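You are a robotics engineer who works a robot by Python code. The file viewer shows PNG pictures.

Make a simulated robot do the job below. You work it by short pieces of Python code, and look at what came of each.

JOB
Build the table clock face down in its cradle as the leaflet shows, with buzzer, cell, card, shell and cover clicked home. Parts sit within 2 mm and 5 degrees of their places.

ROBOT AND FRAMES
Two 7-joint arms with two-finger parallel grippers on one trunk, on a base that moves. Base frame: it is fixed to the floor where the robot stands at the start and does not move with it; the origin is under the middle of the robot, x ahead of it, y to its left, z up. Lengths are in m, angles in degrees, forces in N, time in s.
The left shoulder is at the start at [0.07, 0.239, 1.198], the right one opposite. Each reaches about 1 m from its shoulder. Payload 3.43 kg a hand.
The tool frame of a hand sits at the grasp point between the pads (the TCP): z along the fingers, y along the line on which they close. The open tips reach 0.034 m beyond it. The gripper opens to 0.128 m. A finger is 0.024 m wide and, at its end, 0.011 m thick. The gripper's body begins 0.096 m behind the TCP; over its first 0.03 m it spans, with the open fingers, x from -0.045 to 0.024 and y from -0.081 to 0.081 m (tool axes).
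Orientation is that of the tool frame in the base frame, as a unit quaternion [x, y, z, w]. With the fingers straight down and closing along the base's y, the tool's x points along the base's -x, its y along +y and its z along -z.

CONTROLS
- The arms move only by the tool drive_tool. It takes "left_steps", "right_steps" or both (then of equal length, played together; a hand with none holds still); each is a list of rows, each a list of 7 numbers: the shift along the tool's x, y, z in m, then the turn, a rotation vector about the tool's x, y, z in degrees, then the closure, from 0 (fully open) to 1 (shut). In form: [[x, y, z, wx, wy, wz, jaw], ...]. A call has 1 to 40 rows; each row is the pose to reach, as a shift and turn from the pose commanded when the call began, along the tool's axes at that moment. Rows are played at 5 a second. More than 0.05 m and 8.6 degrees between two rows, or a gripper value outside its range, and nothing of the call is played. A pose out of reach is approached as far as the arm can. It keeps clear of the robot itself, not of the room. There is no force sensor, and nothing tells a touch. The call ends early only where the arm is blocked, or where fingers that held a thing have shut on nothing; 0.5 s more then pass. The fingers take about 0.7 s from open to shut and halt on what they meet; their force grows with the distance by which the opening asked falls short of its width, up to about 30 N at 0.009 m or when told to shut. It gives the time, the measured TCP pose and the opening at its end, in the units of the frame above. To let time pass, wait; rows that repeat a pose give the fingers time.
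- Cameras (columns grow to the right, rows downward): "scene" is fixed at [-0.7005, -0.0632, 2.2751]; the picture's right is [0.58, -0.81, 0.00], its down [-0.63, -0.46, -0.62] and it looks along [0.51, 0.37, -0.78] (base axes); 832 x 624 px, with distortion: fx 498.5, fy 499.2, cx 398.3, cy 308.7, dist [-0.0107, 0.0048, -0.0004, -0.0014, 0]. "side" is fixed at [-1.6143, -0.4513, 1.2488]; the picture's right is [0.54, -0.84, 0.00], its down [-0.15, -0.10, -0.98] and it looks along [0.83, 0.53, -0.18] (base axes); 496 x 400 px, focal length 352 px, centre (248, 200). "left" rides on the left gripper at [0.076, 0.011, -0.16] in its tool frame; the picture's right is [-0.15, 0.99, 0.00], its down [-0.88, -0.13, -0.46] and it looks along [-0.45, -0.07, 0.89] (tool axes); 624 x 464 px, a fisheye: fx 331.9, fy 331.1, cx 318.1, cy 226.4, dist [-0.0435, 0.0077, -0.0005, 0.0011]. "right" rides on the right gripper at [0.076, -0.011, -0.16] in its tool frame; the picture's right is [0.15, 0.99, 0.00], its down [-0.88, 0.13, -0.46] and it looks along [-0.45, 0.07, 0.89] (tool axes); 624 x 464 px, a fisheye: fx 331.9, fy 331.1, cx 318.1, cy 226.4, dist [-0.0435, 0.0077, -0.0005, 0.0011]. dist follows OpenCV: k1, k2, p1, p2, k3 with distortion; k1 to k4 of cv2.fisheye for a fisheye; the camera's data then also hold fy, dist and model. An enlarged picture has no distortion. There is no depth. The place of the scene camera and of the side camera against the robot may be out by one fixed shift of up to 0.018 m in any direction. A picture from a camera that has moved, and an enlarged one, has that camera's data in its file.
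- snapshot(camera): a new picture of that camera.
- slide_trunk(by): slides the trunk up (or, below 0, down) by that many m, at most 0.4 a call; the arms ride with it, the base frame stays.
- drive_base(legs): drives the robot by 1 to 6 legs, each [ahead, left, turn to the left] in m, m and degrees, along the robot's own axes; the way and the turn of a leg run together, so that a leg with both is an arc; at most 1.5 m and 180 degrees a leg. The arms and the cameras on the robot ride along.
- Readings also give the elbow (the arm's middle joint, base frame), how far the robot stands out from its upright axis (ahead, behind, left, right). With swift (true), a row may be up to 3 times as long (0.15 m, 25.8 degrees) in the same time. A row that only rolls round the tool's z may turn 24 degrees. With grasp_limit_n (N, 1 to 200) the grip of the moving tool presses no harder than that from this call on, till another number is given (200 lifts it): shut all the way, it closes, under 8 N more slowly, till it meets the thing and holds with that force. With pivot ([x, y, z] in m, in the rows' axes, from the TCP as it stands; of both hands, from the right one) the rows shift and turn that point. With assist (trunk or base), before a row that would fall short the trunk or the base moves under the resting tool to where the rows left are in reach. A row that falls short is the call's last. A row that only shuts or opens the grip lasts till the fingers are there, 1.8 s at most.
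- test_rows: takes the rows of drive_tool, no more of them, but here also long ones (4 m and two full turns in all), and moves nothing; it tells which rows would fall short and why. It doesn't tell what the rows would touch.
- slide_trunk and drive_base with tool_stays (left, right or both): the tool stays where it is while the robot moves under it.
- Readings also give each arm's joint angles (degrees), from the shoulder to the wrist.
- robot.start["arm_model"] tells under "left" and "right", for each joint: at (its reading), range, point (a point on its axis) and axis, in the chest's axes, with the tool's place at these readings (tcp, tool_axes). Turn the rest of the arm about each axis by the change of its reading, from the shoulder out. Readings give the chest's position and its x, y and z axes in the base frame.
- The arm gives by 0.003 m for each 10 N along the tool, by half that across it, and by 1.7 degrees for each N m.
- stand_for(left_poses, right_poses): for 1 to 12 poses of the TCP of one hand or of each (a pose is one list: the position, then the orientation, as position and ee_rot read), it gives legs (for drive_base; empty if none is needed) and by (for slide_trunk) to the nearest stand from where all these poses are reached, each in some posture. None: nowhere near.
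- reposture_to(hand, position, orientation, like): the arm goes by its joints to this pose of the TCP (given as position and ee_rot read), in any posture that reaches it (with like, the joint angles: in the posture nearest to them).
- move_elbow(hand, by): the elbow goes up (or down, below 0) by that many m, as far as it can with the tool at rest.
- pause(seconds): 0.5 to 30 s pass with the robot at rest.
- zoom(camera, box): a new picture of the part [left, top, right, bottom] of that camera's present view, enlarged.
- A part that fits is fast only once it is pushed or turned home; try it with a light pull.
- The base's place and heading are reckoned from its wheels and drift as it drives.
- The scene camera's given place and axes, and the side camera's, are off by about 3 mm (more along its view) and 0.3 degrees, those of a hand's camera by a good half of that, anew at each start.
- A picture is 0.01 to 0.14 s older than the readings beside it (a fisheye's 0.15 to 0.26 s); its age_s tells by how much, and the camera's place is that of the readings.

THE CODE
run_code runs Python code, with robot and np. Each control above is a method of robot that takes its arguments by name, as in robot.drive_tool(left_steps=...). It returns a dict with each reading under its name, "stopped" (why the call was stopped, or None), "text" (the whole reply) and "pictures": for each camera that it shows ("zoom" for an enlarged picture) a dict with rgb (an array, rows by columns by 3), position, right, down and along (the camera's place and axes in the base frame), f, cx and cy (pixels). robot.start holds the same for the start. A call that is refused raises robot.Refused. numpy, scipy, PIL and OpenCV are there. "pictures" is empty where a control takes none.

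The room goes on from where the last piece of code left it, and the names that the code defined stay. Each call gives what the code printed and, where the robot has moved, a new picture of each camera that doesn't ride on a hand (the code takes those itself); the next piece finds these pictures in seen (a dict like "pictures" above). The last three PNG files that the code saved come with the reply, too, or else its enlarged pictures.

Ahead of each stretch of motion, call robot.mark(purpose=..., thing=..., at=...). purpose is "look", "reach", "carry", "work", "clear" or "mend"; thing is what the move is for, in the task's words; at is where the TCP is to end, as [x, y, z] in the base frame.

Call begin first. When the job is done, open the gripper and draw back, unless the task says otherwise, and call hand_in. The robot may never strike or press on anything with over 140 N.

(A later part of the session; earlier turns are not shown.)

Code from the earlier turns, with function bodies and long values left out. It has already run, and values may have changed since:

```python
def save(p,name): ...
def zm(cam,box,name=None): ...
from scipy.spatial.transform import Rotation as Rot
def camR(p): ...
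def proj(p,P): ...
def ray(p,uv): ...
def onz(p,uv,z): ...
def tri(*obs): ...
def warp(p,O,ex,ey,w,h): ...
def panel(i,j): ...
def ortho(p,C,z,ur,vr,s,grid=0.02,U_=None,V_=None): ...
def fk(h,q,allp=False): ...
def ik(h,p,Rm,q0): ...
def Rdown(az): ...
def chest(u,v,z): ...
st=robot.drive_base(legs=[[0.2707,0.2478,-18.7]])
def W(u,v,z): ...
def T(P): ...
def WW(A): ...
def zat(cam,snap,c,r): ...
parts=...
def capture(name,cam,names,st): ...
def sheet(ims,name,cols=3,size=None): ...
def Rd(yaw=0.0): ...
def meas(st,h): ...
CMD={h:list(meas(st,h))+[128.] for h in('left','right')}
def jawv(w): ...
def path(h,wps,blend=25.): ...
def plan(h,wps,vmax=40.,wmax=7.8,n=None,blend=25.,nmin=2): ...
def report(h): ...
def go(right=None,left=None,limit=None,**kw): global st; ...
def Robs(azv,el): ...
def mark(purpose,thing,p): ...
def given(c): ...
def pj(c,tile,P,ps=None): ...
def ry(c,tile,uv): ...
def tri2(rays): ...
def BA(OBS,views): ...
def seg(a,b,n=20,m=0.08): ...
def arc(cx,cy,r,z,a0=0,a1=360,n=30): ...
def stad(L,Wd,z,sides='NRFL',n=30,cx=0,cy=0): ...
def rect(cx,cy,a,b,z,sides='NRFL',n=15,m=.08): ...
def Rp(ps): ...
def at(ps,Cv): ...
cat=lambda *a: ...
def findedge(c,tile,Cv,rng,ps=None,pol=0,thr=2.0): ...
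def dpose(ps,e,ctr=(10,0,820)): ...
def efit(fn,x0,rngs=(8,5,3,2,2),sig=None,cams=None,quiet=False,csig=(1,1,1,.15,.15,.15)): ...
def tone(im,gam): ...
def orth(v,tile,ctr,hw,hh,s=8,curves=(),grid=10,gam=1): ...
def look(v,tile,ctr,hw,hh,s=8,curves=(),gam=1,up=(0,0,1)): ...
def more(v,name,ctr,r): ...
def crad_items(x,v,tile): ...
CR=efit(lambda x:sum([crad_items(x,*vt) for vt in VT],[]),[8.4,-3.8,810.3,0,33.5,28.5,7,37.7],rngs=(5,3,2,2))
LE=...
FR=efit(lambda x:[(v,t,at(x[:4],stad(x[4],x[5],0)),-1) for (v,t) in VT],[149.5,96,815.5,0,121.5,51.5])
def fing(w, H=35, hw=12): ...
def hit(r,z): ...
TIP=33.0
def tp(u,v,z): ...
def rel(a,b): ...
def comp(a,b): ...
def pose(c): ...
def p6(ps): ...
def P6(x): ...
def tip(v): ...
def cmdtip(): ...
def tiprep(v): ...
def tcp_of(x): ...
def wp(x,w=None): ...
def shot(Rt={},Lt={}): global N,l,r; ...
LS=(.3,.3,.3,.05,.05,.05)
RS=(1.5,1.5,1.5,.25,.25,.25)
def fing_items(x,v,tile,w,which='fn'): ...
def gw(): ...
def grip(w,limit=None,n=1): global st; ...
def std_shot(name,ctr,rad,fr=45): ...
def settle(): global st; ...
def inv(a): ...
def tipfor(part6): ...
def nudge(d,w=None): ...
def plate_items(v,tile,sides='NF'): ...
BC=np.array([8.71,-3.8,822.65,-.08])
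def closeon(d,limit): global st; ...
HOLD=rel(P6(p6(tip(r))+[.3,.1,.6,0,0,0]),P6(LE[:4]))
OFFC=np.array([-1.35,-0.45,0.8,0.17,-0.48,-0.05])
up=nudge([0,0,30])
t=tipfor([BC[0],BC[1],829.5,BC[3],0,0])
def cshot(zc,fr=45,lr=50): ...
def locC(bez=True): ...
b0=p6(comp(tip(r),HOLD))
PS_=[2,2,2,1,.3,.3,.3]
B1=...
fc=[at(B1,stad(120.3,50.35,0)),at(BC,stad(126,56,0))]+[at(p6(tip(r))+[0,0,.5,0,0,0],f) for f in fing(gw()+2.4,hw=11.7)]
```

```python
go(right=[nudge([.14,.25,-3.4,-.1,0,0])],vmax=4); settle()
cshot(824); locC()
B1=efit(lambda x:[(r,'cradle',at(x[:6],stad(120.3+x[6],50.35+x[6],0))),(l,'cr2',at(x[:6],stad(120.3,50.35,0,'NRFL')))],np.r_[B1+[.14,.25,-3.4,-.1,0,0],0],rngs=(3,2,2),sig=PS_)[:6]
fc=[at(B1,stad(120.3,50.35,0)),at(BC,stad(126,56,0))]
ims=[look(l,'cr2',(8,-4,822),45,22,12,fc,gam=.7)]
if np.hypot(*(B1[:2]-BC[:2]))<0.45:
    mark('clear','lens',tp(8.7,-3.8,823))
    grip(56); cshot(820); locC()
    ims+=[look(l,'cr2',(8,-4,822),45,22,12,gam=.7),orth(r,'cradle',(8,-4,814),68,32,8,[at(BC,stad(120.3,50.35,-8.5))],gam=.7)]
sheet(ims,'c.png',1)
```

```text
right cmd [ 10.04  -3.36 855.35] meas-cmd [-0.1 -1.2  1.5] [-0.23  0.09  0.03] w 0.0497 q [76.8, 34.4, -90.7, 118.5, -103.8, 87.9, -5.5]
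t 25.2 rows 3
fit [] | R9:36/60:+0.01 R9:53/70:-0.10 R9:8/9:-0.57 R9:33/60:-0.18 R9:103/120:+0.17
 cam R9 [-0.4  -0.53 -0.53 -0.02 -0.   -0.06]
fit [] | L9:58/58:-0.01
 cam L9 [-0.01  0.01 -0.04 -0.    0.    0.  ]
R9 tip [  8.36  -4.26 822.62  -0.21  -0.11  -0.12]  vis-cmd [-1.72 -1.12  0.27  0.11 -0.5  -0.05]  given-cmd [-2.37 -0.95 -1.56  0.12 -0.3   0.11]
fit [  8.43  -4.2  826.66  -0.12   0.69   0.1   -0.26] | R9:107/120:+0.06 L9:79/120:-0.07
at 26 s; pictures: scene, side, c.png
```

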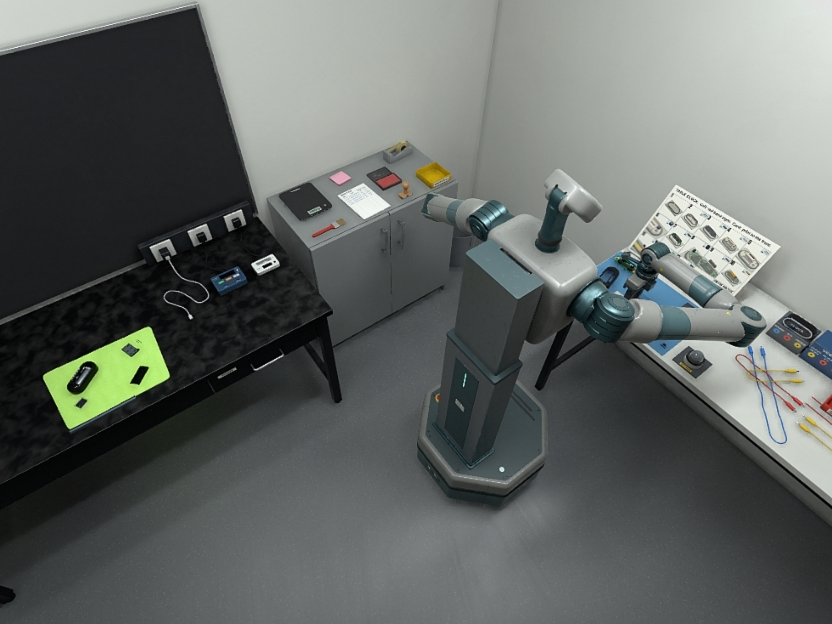

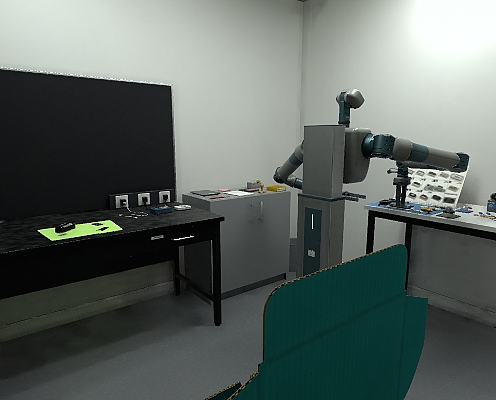

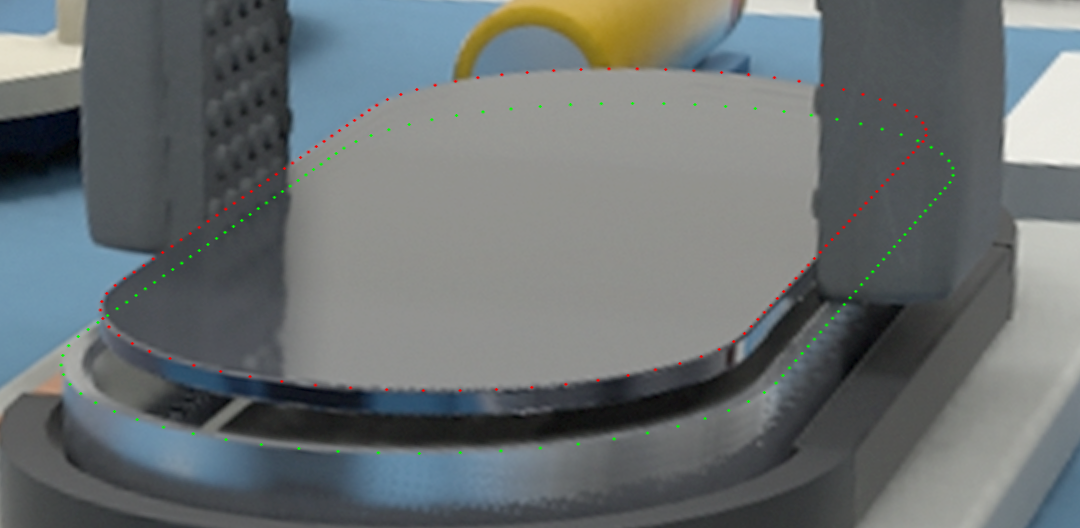

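```python
mark('clear','lens',tp(8.7,-3.8,823))
grip(56); cshot(820); locC()
ims=[look(l,'cr2',(8,-4,822),45,22,12,gam=.7),orth(r,'cradle',(8,-4,814),68,32,8,[at(BC,stad(120.3,50.35,-8.5))],gam=.7)]
sheet(ims,'c.png',1)
```

```text
grip 0.0561 None 26.2
fit [] | R10:36/60:+0.24 R10:55/70:-0.27 R10:8/9:-0.40 R10:34/60:-0.28 R10:104/120:+0.12
 cam R10 [-0.47 -0.34 -0.36  0.07 -0.12 -0.07]
fit [] | L10:48/58:+0.01
 cam L10 [ 0.01 -0.03 -0.   -0.   -0.   -0.  ]
R10 tip [  8.68  -3.79 822.96  -0.22  -0.02  -0.23]  vis-cmd [-1.4  -0.64  0.62  0.1  -0.41 -0.17]  given-cmd [-1.   -0.3  -0.16  0.01 -0.01 -0.29]
at 26 s; pictures: scene, side, c.png
```

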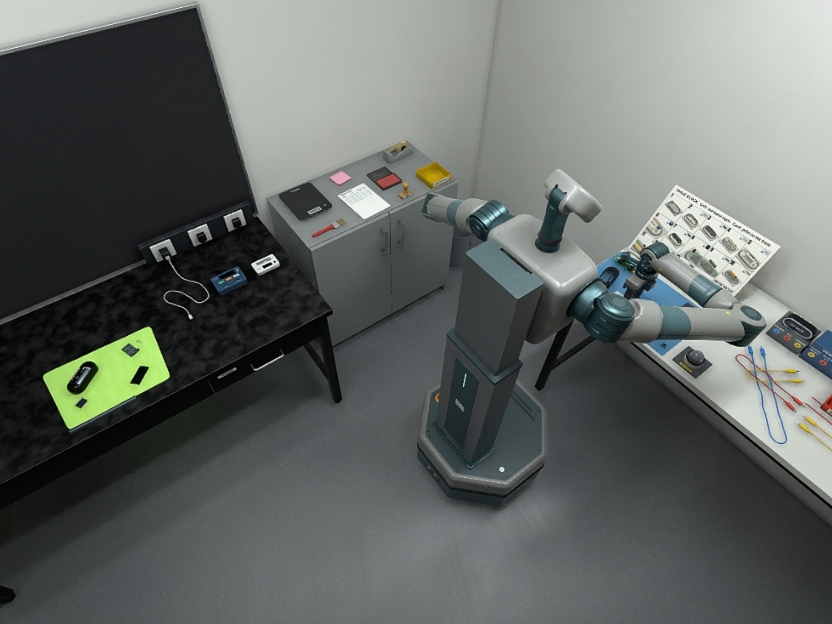

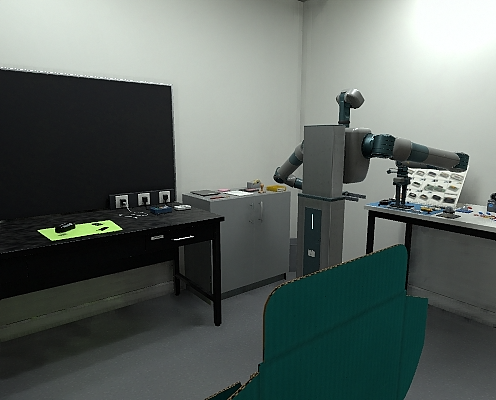

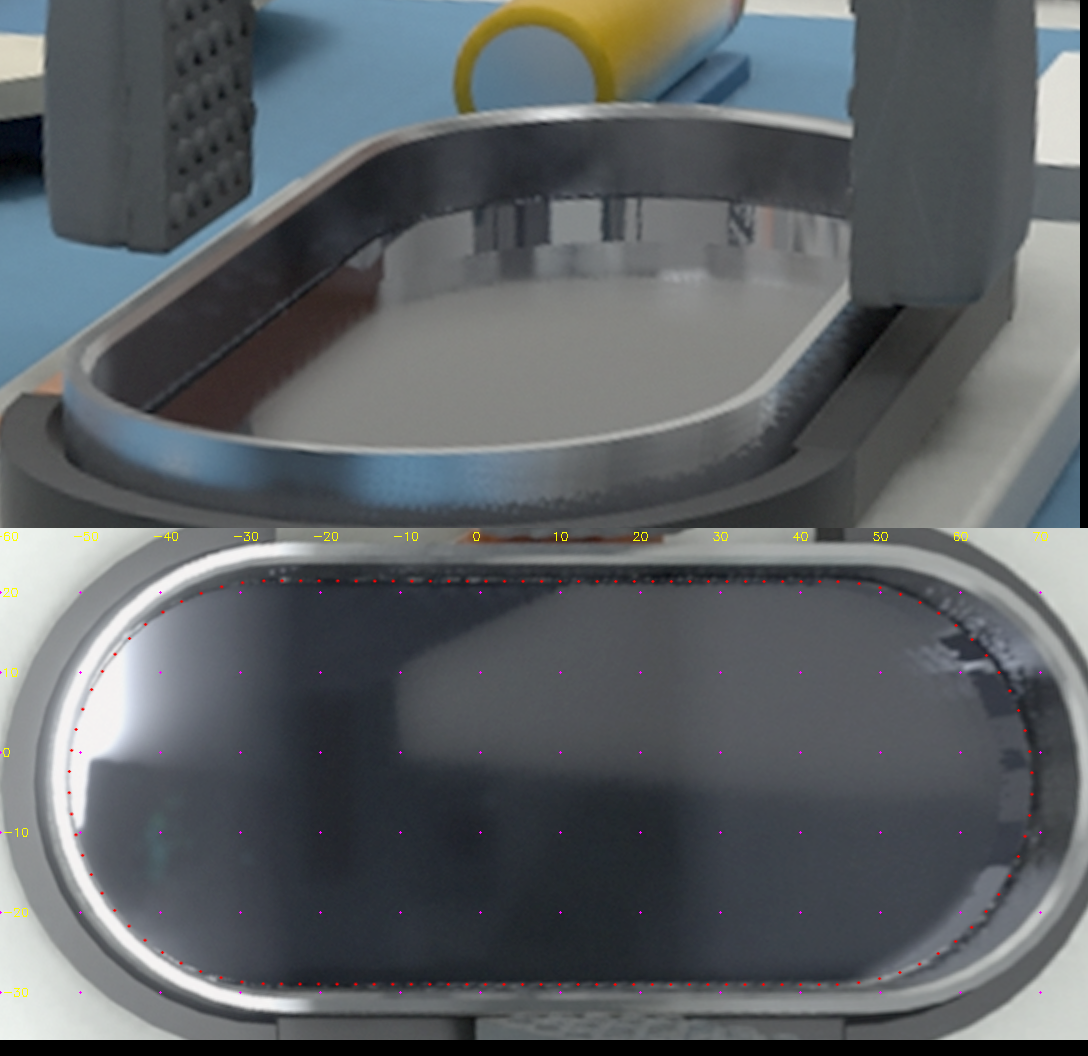

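```python
efit(lambda x:[(l,'cr2',at([8.7,-3.9,x[0],0,0,x[1]],stad(120.3,50.35,0,'RF')[8:52]))],[814.1,0],rngs=(4,3,2))
OFF=np.array([-1.6,-0.5,0.7,0.1,-0.33,-0.1])
mark('reach','frame',tp(150.5,95.45,812.6))
go(right=[nudge([0,0,22]),wp((150.48,95.45,845,-.12),56),wp((150.48,95.45,812.7,-.12),56)],vmax=30,blend=14); settle()
shot({'frame':parts['frame'],'cover':parts['cover'],'cell':parts['cell'],'disp':parts['disp'],'card':parts['card'],'keys':parts['keys']},{'cr2':((8,-2,816),50),'frame':((150,96,815),55),'disp':((135,-32,812),50)})
efit(lambda x:[(r,'frame',cat(at(FR[:4],stad(120.4,50.6,0)),at(FR[:4],rect(0,-3.4,58,21.5,0)),at(FR[:4],rect(43.9,-4,13.5,13.5,0))))],[],rngs=(8,5,3,2),cams=[r],csig=(1,1,1,.15,.15,.15))
efit(lambda x:crad_items(CR,l,'cr2')[2:3]+[(l,'frame',at(FR[:4],stad(120.4,50.6,0)),-1)],[],rngs=(3,2),cams=[l],csig=(.2,.2,.2,.02,.02,.02))
tiprep(r)
fc=[at(FR[:4],stad(120.4,50.6,0)),at(FR[:4],stad(120.4,50.6,-4,'NL'))]+[at(p6(tip(r)),f) for f in fing(gw()+2.4,hw=11.7)]
sheet([orth(r,'frame',FR[:3],75,38,7,fc),look(l,'frame',(150,96,815),50,22,10.5,fc,gam=.7),look(l,'cr2',(8,-4,818),50,22,10.5,gam=.7)],'c.png',1)
```

```text
fit [814.65   0.64] | L10:40/44:+0.04
right cmd [152.14  95.76 845.  ] meas-cmd [ 0.  -2.3  2. ] [ 0.04 -0.37  0.  ] w 0.0561 q [77.7, 46.0, -89.8, 101.9, -100.7, 83.2, -33.3]
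t 28.9 rows 11
fit [] | R11:240/240:-0.03
 cam R11 [ 0.23 -0.29 -0.19 -0.05 -0.16 -0.1 ]
fit [] | L11:55/58:-0.17 L11:60/120:+0.09
 cam L11 [ 0.13  0.04  0.12 -0.01  0.01  0.  ]
R11 tip [151.26  94.87 812.71  -0.22  -0.05  -0.16]  vis-cmd [-0.82 -1.08  0.71  0.   -0.38 -0.26]  given-cmd [ 0.06 -1.04  0.9  -0.01 -0.08 -0.34]
at 29 s; pictures: scene, side, c.png
```

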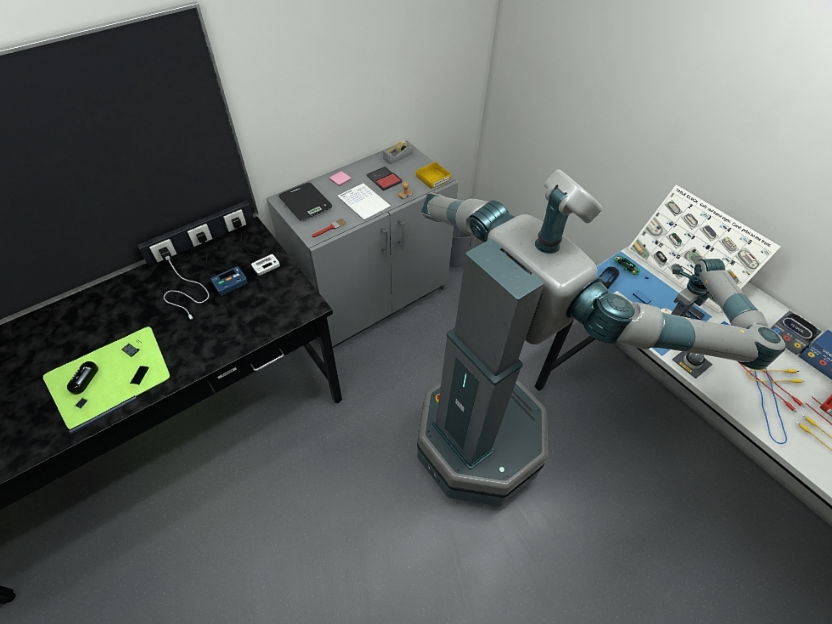

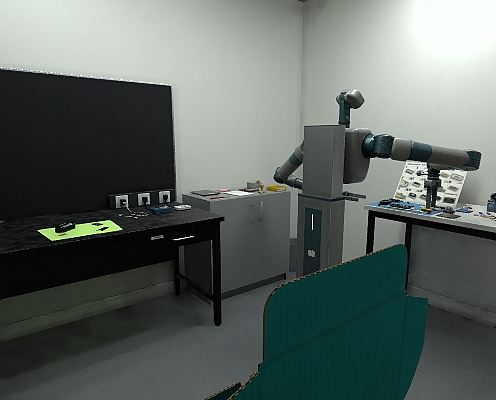

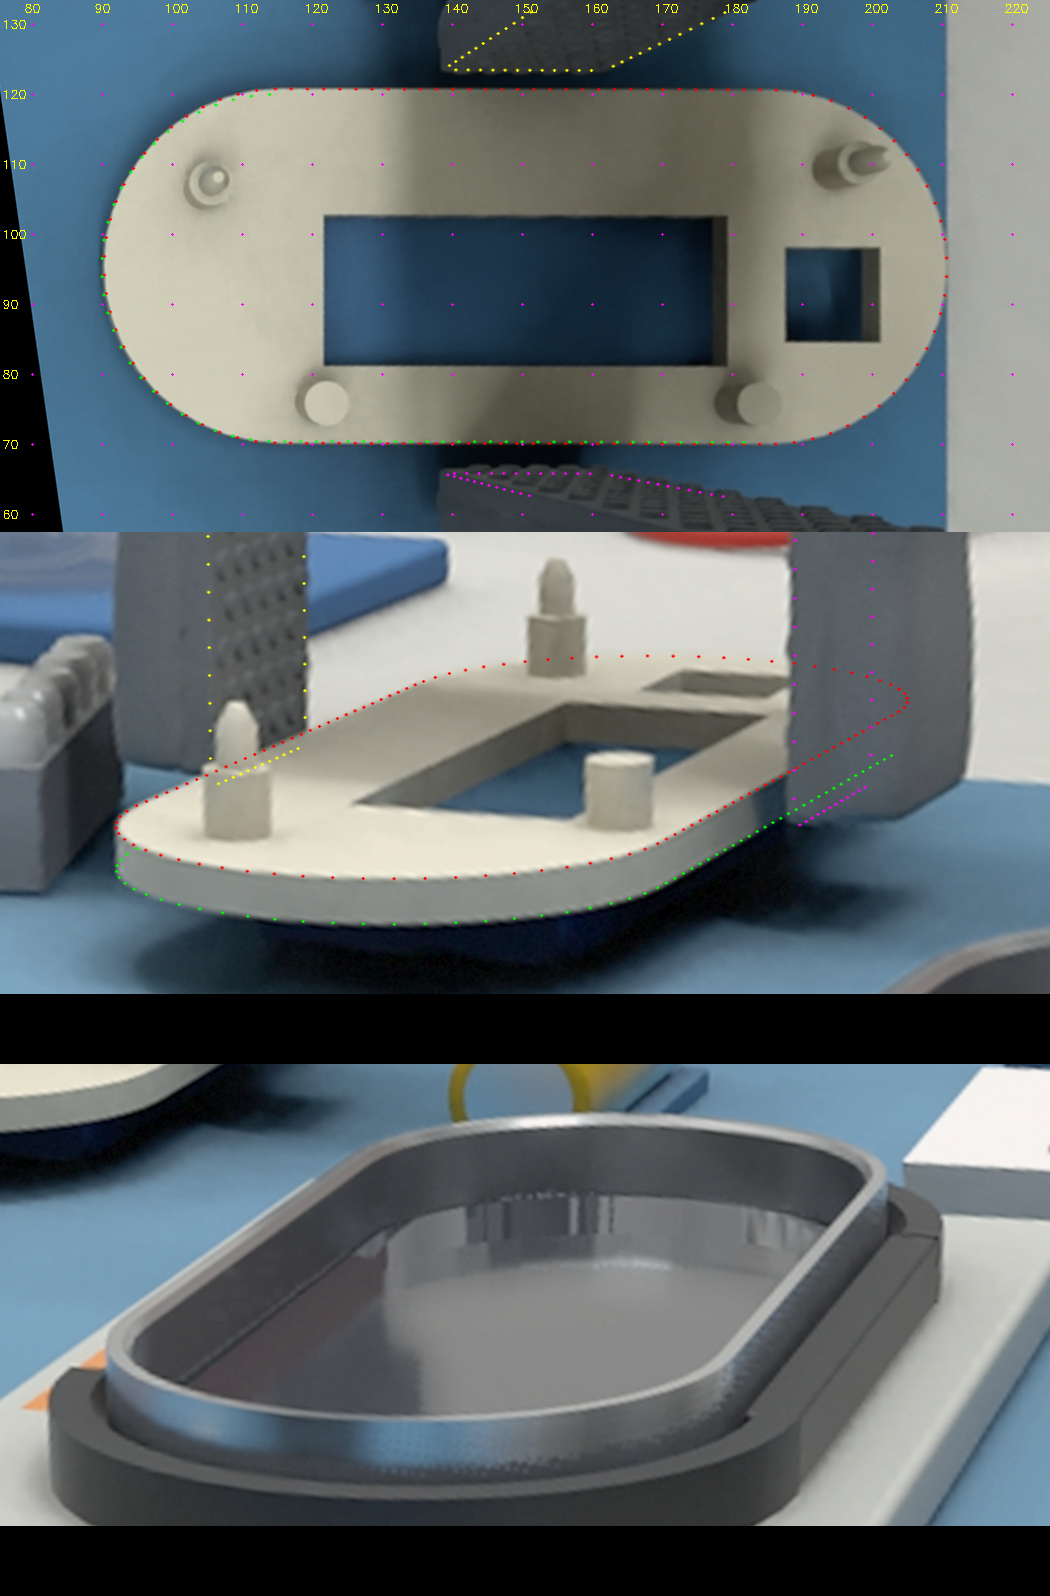

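```python
closeon([0,0,0],15)
assert 47<gw()<52
HOLD=rel(P6(p6(tip(r))+[0,.5,0,0,0,0]),P6(FR[:4]))
OFFC=np.array([-1.5,-0.8,0.4,0.08,-0.46,-0.08])
mark('carry','frame',tp(8.7,-3.8,823))
up=nudge([0,0,30]); OFF=OFFC.copy(); t=tipfor([BC[0],BC[1],830,BC[3],0,0])
go(right=[up,wp(t+[0,0,15,0,0,0]),wp(t)],vmax=25,blend=12); settle()
cshot(826); locC()
def frameC(x): return cat(at(x,stad(120.4,50.6,0)),at(x,rect(0,-3.4,57.7,21.6,0)),at(x,rect(43.9,-4,13.5,13.5,0)))
b0=p6(comp(tip(r),HOLD)); print(b0)
def fitframe(b0): return efit(lambda x:[(r,'cradle',frameC(x)),(l,'cr2',at(x,stad(120.4,50.6,0)),-1),(l,'cr2',at(x,rect(0,-3.4,57.7,21.6,0)),1)],b0,rngs=(6,4,3,2),sig=[2,2,2,1,.5,.5])
B1=fitframe(b0+[0,0,.4,0,0,0])
def show(fc,z,s=1):
    sheet([orth(r,'cradle',(8,-4,z),70,36,8,fc,gam=.8),look(l,'cr2',(8,-4,z-2),45,24,12.4,fc,gam=.7)],'c.png',1)
def fingC(dz=0): return [cat(*[at(p6(tip(r))+[0,0,dz,0,0,0],f) for f in fing(gw()+2.4,hw=11.7)])]
show([frameC(B1),at(BC,stad(126,56,0))]+fingC(),B1[2])
```

```text
grip 0.0499 None 30.5
right cmd [ 10.94  -3.31 859.72] meas-cmd [ 0.4 -2.4  2.2] [ 0.11  0.41 -0.12] w 0.0499 q [77.4, 34.7, -90.5, 119.1, -103.5, 88.0, -5.2]
t 33.3 rows 12
fit [] | R12:27/60:-0.11 R12:39/70:-0.11 R12:7/8:-0.37 R12:32/60:-0.17 R12:76/120:+0.25
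 cam R12 [ 0.03 -0.18  0.15  0.08  0.02 -0.07]
fit [] | L12:58/58:-0.02
 cam L12 [-0.02  0.01 -0.06 -0.    0.    0.  ]
R12 tip [  9.46  -3.86 827.27  -0.25   0.04  -0.13]  vis-cmd [-1.52 -0.79  0.54  0.01 -0.38 -0.06]  given-cmd [-1.74 -0.1  -0.65 -0.01  0.01  0.19]
[  8.6866  -3.7884 830.1423  -0.1515   0.0848   0.0217]
fit [  9.39  -3.91 830.45  -0.13   0.89   0.32] | R12:222/240:+0.06 L12:82/120:+0.06 L12:54/60:+0.00
at 34 s; pictures: scene, side, c.png
```

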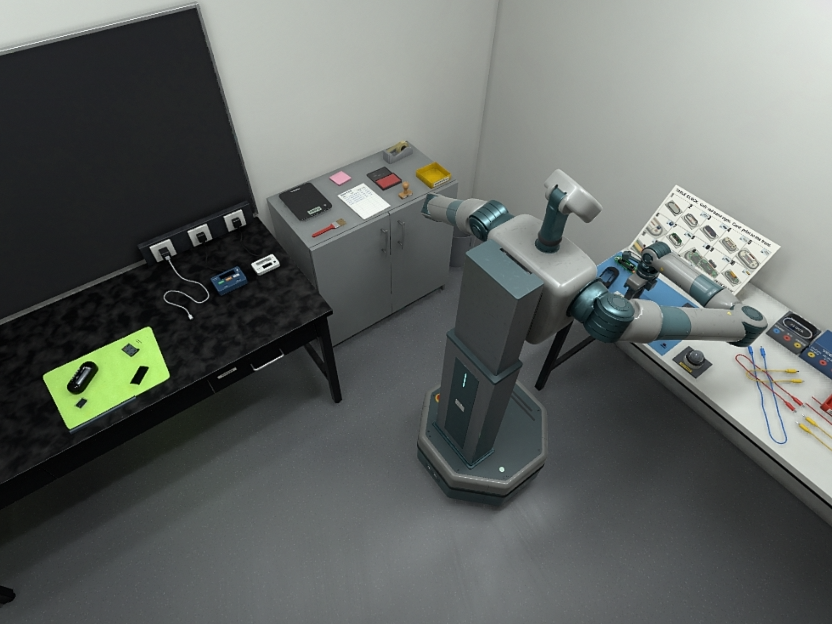

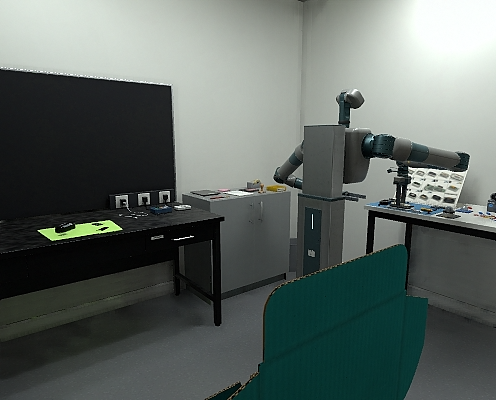

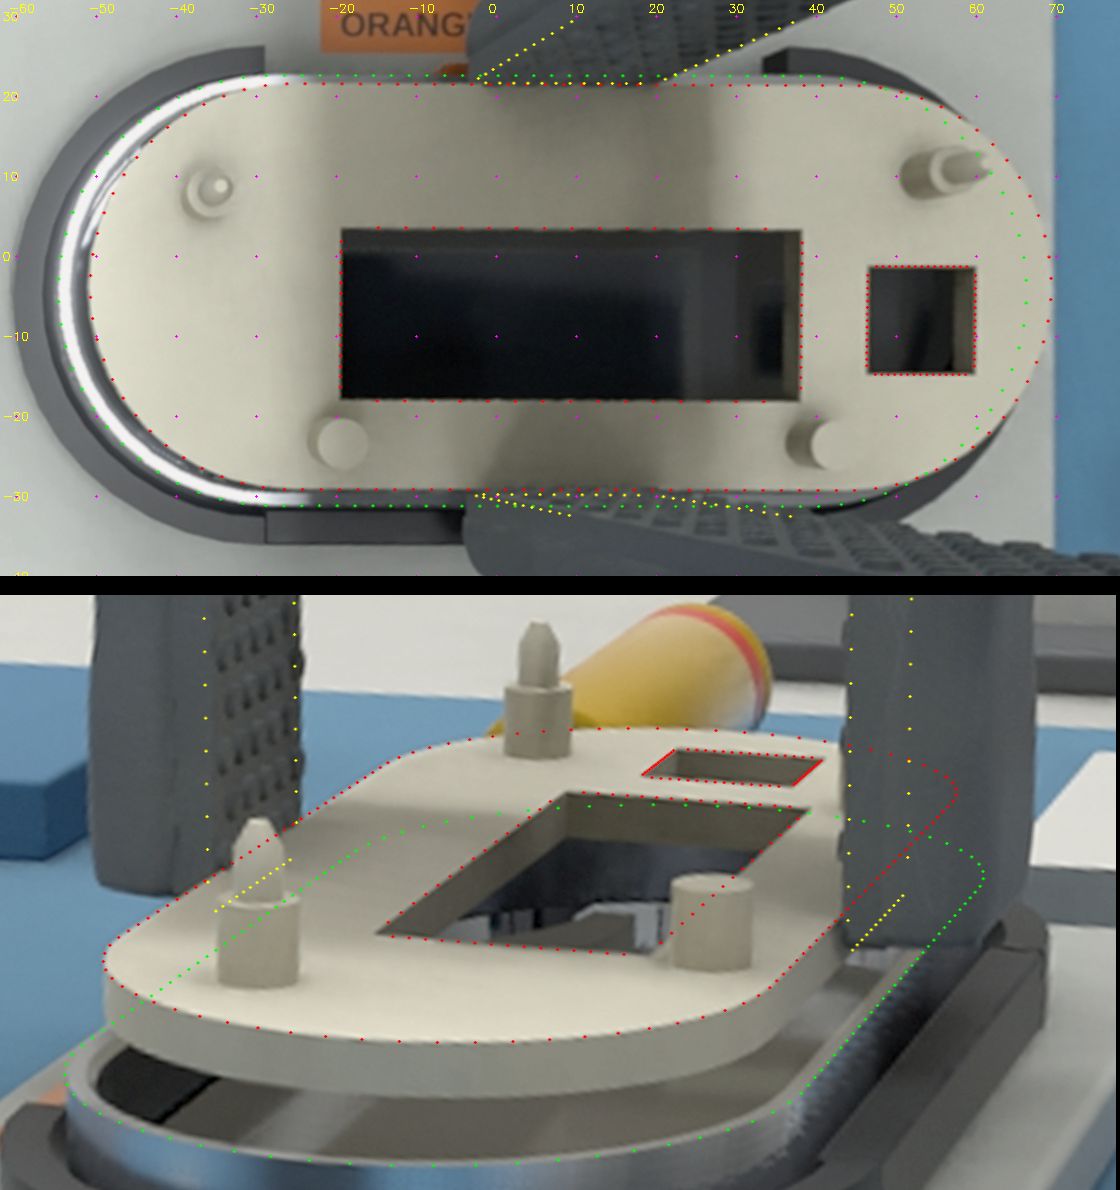

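```python
go(right=[nudge([-.7,.2,-2.5,.05,0,0]),nudge([-.7,.2,-4.9,.05,0,0])],vmax=4,blend=.8); settle()
cshot(824); locC()
B1=fitframe(B1+[-.7,.1,-4.9,0,0,0])
if np.hypot(*(B1[:2]-BC[:2]))<0.7:
    mark('clear','frame',tp(8.7,-3.8,823))
    grip(56); cshot(820); locC()
    B1=fitframe(np.array([8.7,-3.8,818.5,0,0,0]))
show([frameC(B1),at(BC,stad(126,56,0))]+fingC(),B1[2])
```

```text
right cmd [ 10.24  -3.11 854.82] meas-cmd [-0.9 -1.7  1.8] [ 0.11  0.41 -0.01] w 0.0499 q [77.0, 34.5, -90.7, 118.7, -104.0, 87.8, -5.3]
t 34.7 rows 4
fit [] | R13:33/60:+0.12 R13:48/70:-0.17 R13:9/9:-0.19 R13:33/60:-0.44 R13:87/120:+0.28
 cam R13 [ 0.11  0.14  0.54  0.11  0.   -0.06]
fit [] | L13:58/58:-0.00
 cam L13 [ 0.01 -0.01  0.    0.   -0.    0.  ]
R13 tip [  8.9   -3.25 822.78  -0.19   0.06  -0.15]  vis-cmd [-1.39 -0.37  0.95  0.02 -0.35 -0.08]  given-cmd [-1.41  0.82 -0.33 -0.08 -0.07  0.16]
fit [  8.88  -3.28 825.85  -0.09   0.91   0.32] | R13:219/240:-0.01 L13:82/120:+0.04 L13:52/60:+0.03
grip 0.0557 None 35.8
fit [] | R14:37/60:+0.31 R14:52/70:-0.12 R14:7/9:-0.51 R14:34/60:-0.33 R14:110/120:+0.19
 cam R14 [ 0.28  0.62  0.21  0.09  0.01 -0.09]
fit [] | L14:55/58:+0.01
 cam L14 [ 0.01 -0.02  0.01  0.   -0.   -0.  ]
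R14 tip [  9.05  -2.88 822.45  -0.23   0.04  -0.15]  vis-cmd [-1.23 -0.01  0.62 -0.02 -0.37 -0.07]  given-cmd [-0.79  1.09 -0.79  0.09 -0.17  0.11]
fit [  8.84  -3.26 818.14  -0.06  -0.09  -0.05] | R14:235/240:+0.05 L14:25/120:+0.32 L14:55/60:+0.09
at 36 s; pictures: scene, side, c.png
```

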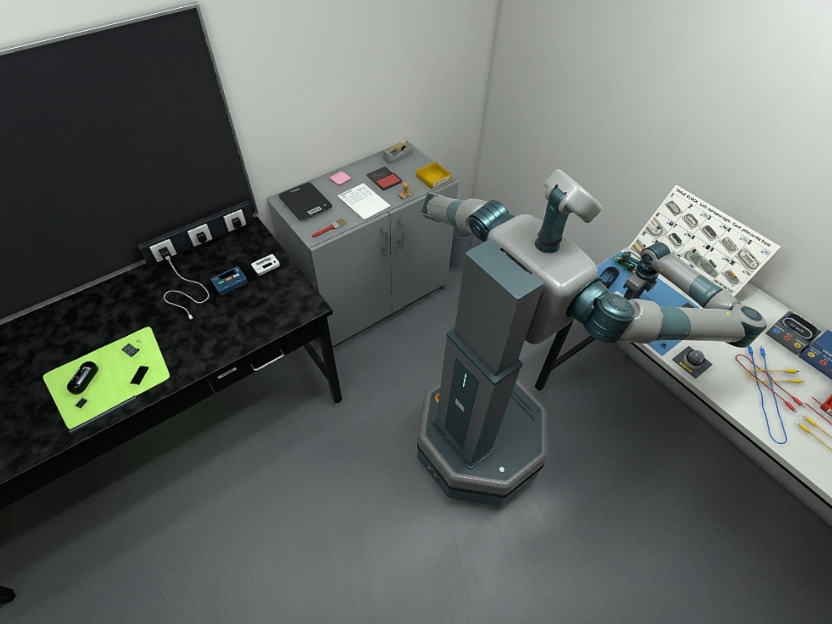

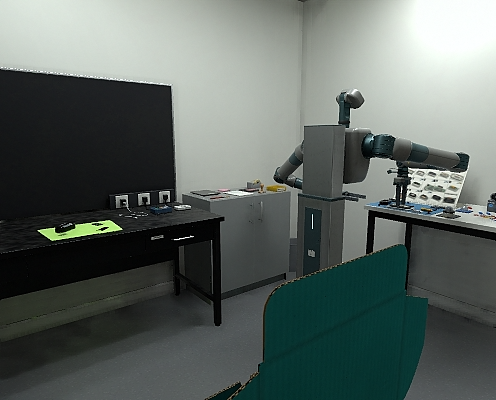

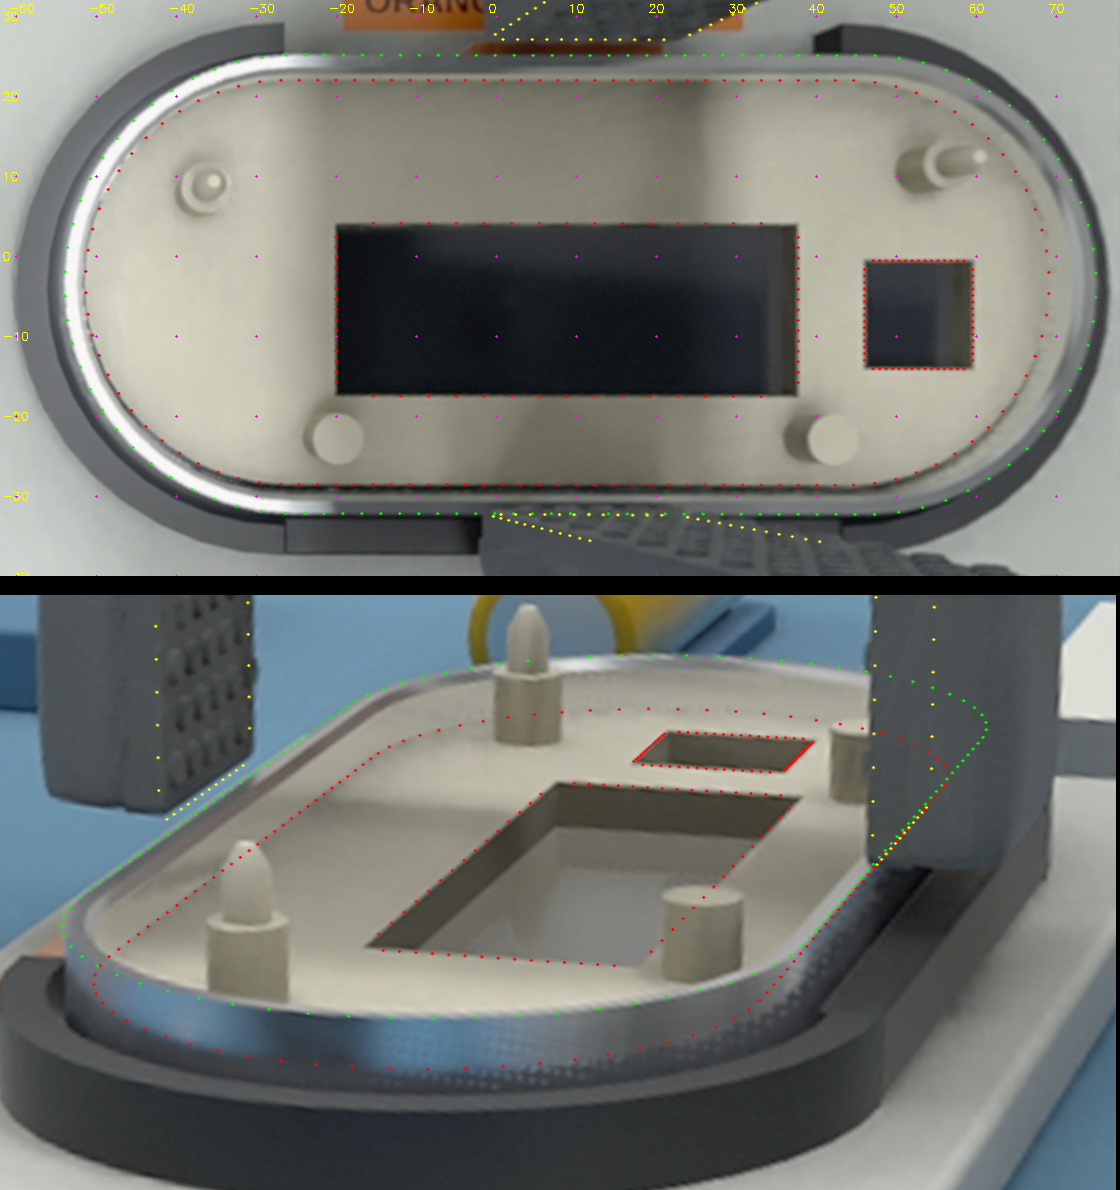

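```python
FC=B1[:4].copy()
VT=[('R0','disp'),('L0','disp'),('L1','disp'),('R11','disp'),('L11','disp')]
DP=efit(lambda x:[(v,t,at(x[:4],rect(0,0,x[4],x[5],0)),-1) for v,t in VT],[131.5,-33.5,811,0,56,20],rngs=(14,8,5,3,2,2))
sheet([orth(v,t,DP[:3],40,20,8,[at(DP[:4],rect(0,0,DP[4],DP[5],0)),at(DP[:4],rect(0,0,DP[4],DP[5],802.5-DP[2],'NL'))]) for v,t in VT]+[look('L11','disp',DP[:3],25,12.5,12.8,[at(DP[:4],rect(0,0,DP[4],DP[5],802.5-DP[2],'NL'))])],'a.png',2)
VT=[('R1','cube'),('L0','cube'),('L1','cube'),('R2','cube'),('R7','cube')]
sheet([orth(v,t,(-46,197,812.5),20,15,12,grid=5) for v,t in VT]+[look('L1','cube',(-46,197,808),20,15,12)],'b.png',3)
more('L14','pcb',(-133,183,815),60); more('L14','pcbL',(-165,180,815),32); more('L14','pcbR',(-110,185,815),35); more('L14','buz',(-118,-38,810),32)
sheet([orth('L0','pcb',(-133,183,813),66,32,10,gam=.7),look('L14','pcb',(-133,183,817),55,22,12,gam=.6)],'c.png',1)
```

```text
fit [132.23 -33.61 811.76   0.04  57.05  21.24] | R0:45/60:+0.17 L0:46/60:-0.08 L1:45/60:-0.27 R11:60/60:-0.03 L11:60/60:-0.16
at 36 s; pictures: a.png, b.png, c.png
```

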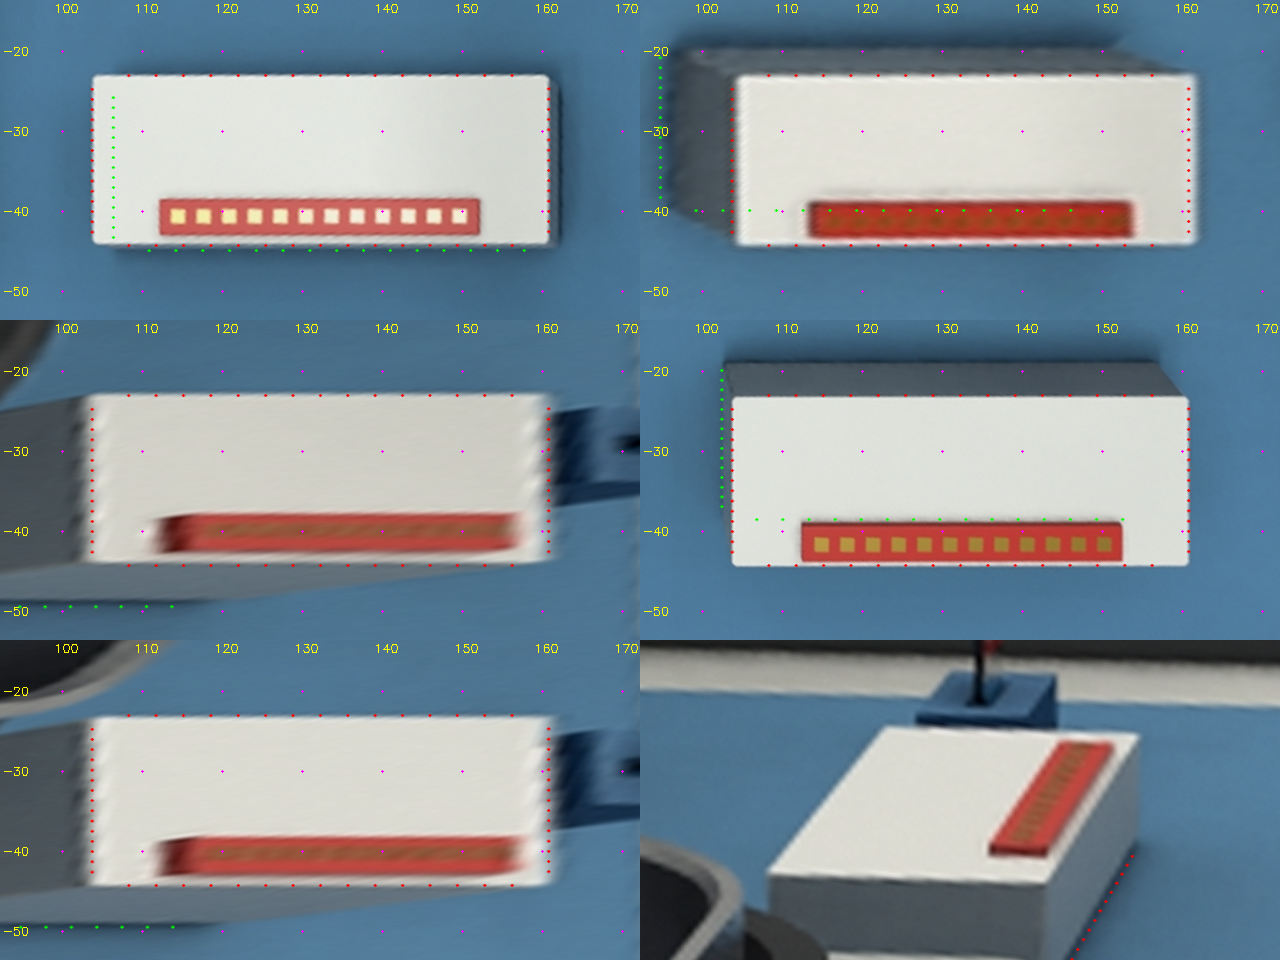

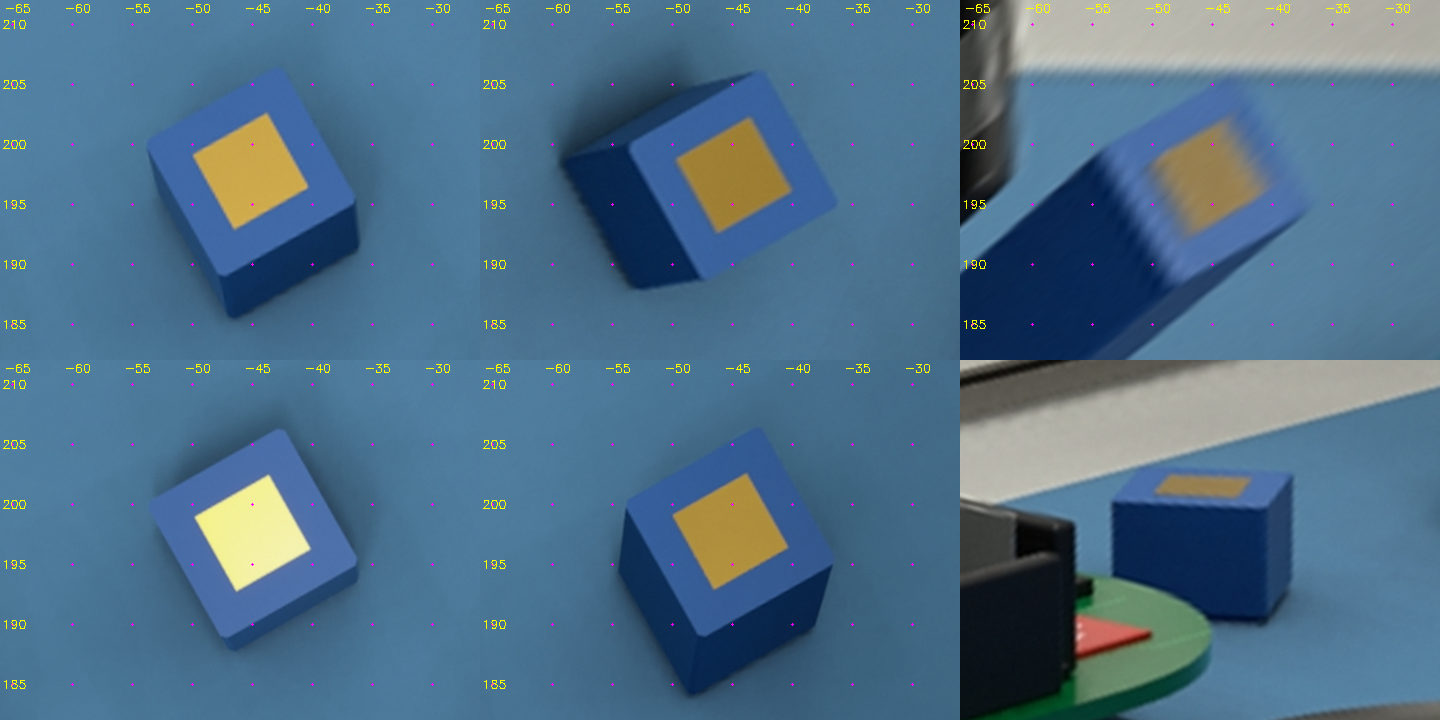

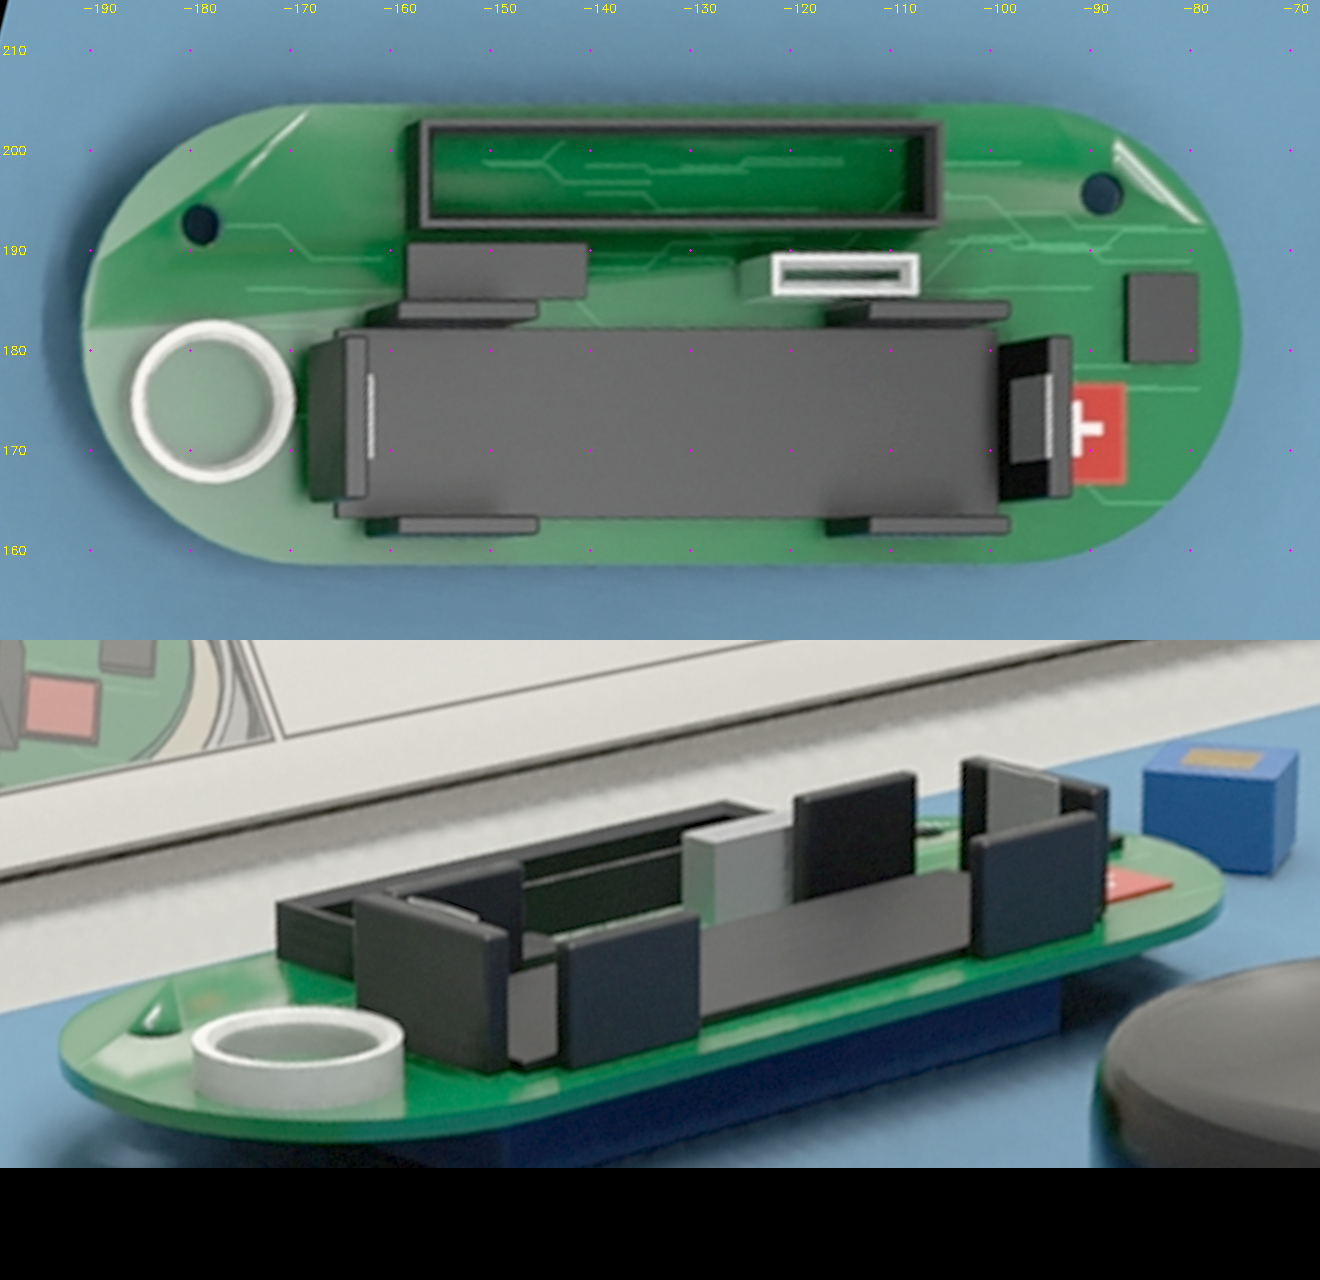

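```python
OFF=np.array([-1.0,-0.9,0.6,0,0,0])
def wpy(x,w=None,tilt=(0.38,0.15)):
    "waypoint for any yaw: the arm's small standing tilt is taken out in table axes"
    x=np.r_[x,np.zeros(6-len(x))]; p,Rm=P6(x); Rm=Rot.from_rotvec([tilt[0],tilt[1],-OFF[3]],degrees=True).as_matrix()@Rm
    return p-OFF[:3]+Rm[:,2]*TIP,Rm@Rd(0),w
w=[nudge([0,0,20,-10]),wpy((70,-18,850,-90),42),wpy((132.2,-33.6,835,-175),32),wpy((132.2,-33.6,815,-180),31)]
rows=plan('right',w,vmax=30,wmax=8.2,blend=10)[0]; print(len(rows),robot.test_rows(right_steps=rows)['text'])
```

```text
26 every row is in reach
at 36 s; pictures: scene, side
```

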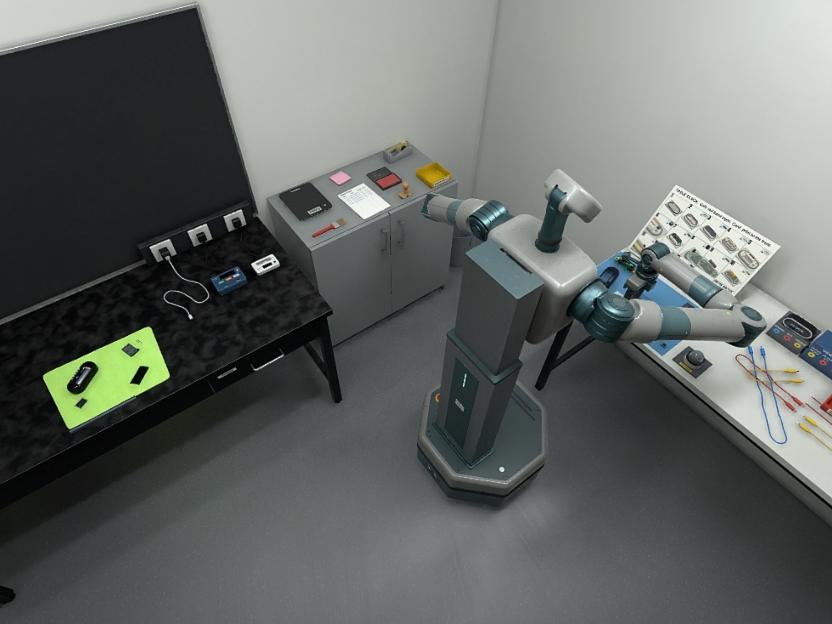

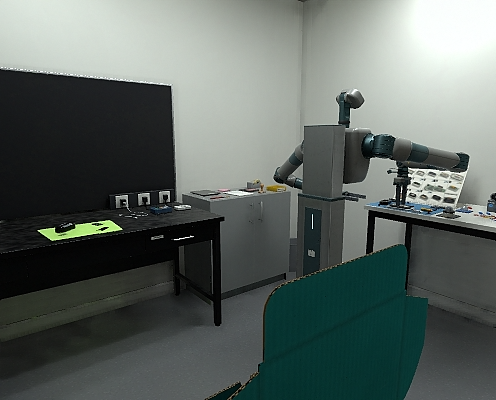

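```python
OFF=np.array([-1.0,-0.9,0.6,0,-.38,-.15])
mark('reach','display',tp(132.2,-33.6,808.5))
go(right=[nudge([0,0,20,-10]),wp((70,-18,850,-90),42),wp((132.2,-33.6,835,-175),32),wp((132.2,-33.6,808.5,-180),31)],vmax=30,wmax=8.2,blend=10); settle()
shot({'disp':((132,-33,812),42),'cradle':((8,-2,818),80),'cell':parts['cell'],'card':parts['card'],'keys':parts['keys']},{'cr2':((8,-2,816),50),'disp':((132,-33,815),50)})
def dispC(x): return at(x,rect(0,0,57.05,21.24,0))
efit(lambda x:[(r,'disp',dispC(DP[:4]),-1),(r,'cradle',frameC(FC))]+crad_items(CR,r,'cradle')[:3],[],rngs=(25,16,8,5,3,2),cams=[r],csig=(2,2,1,.2,.2,.2))
efit(lambda x:crad_items(CR,l,'cr2')[2:3],[],rngs=(3,2),cams=[l],csig=(.2,.2,.2,.02,.02,.02))
tiprep(r)
fc=[dispC(DP[:4]),frameC(FC)]+fingC()
sheet([orth(r,'disp',DP[:3],40,25,8,fc),look(l,'disp',DP[:3],32,20,10,fc,gam=.7),orth(r,'cradle',FC[:3],80,50,4,fc),look(r,'card',(196,-28,812),20,12.5,16,gam=.7,up=(0,1,0))],'c.png',2)
```

```text
right cmd [133.29 -32.92 840.9 ] meas-cmd [-0.5 -0.1  1.8] [-0.31 -0.06  0.04] w 0.0318 q [63.8, 51.7, -77.7, 125.5, -108.2, 92.2, 161.7]
t 41.5 rows 26
fit [] | R15:60/60:+0.03 R15:17/240:+0.05 R15:1/60:+1.22 R15:0/62:+0.00 R15:11/26:-0.01
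 cam R15 [-1.63  1.01 -0.15  0.02 -0.02  0.05]
fit [] | L15:55/58:+0.01
 cam L15 [ 0.03  0.    0.05  0.   -0.    0.  ]
R15 tip [ 130.67  -32.57  808.31 -179.95    0.02   -0.02]  vis-cmd [  -2.53    0.13    0.41 -359.95   -0.36   -0.17]  given-cmd [  -0.12   -1.44   -0.71 -359.95   -0.15   -0.07]
at 42 s; pictures: scene, side, c.png
```

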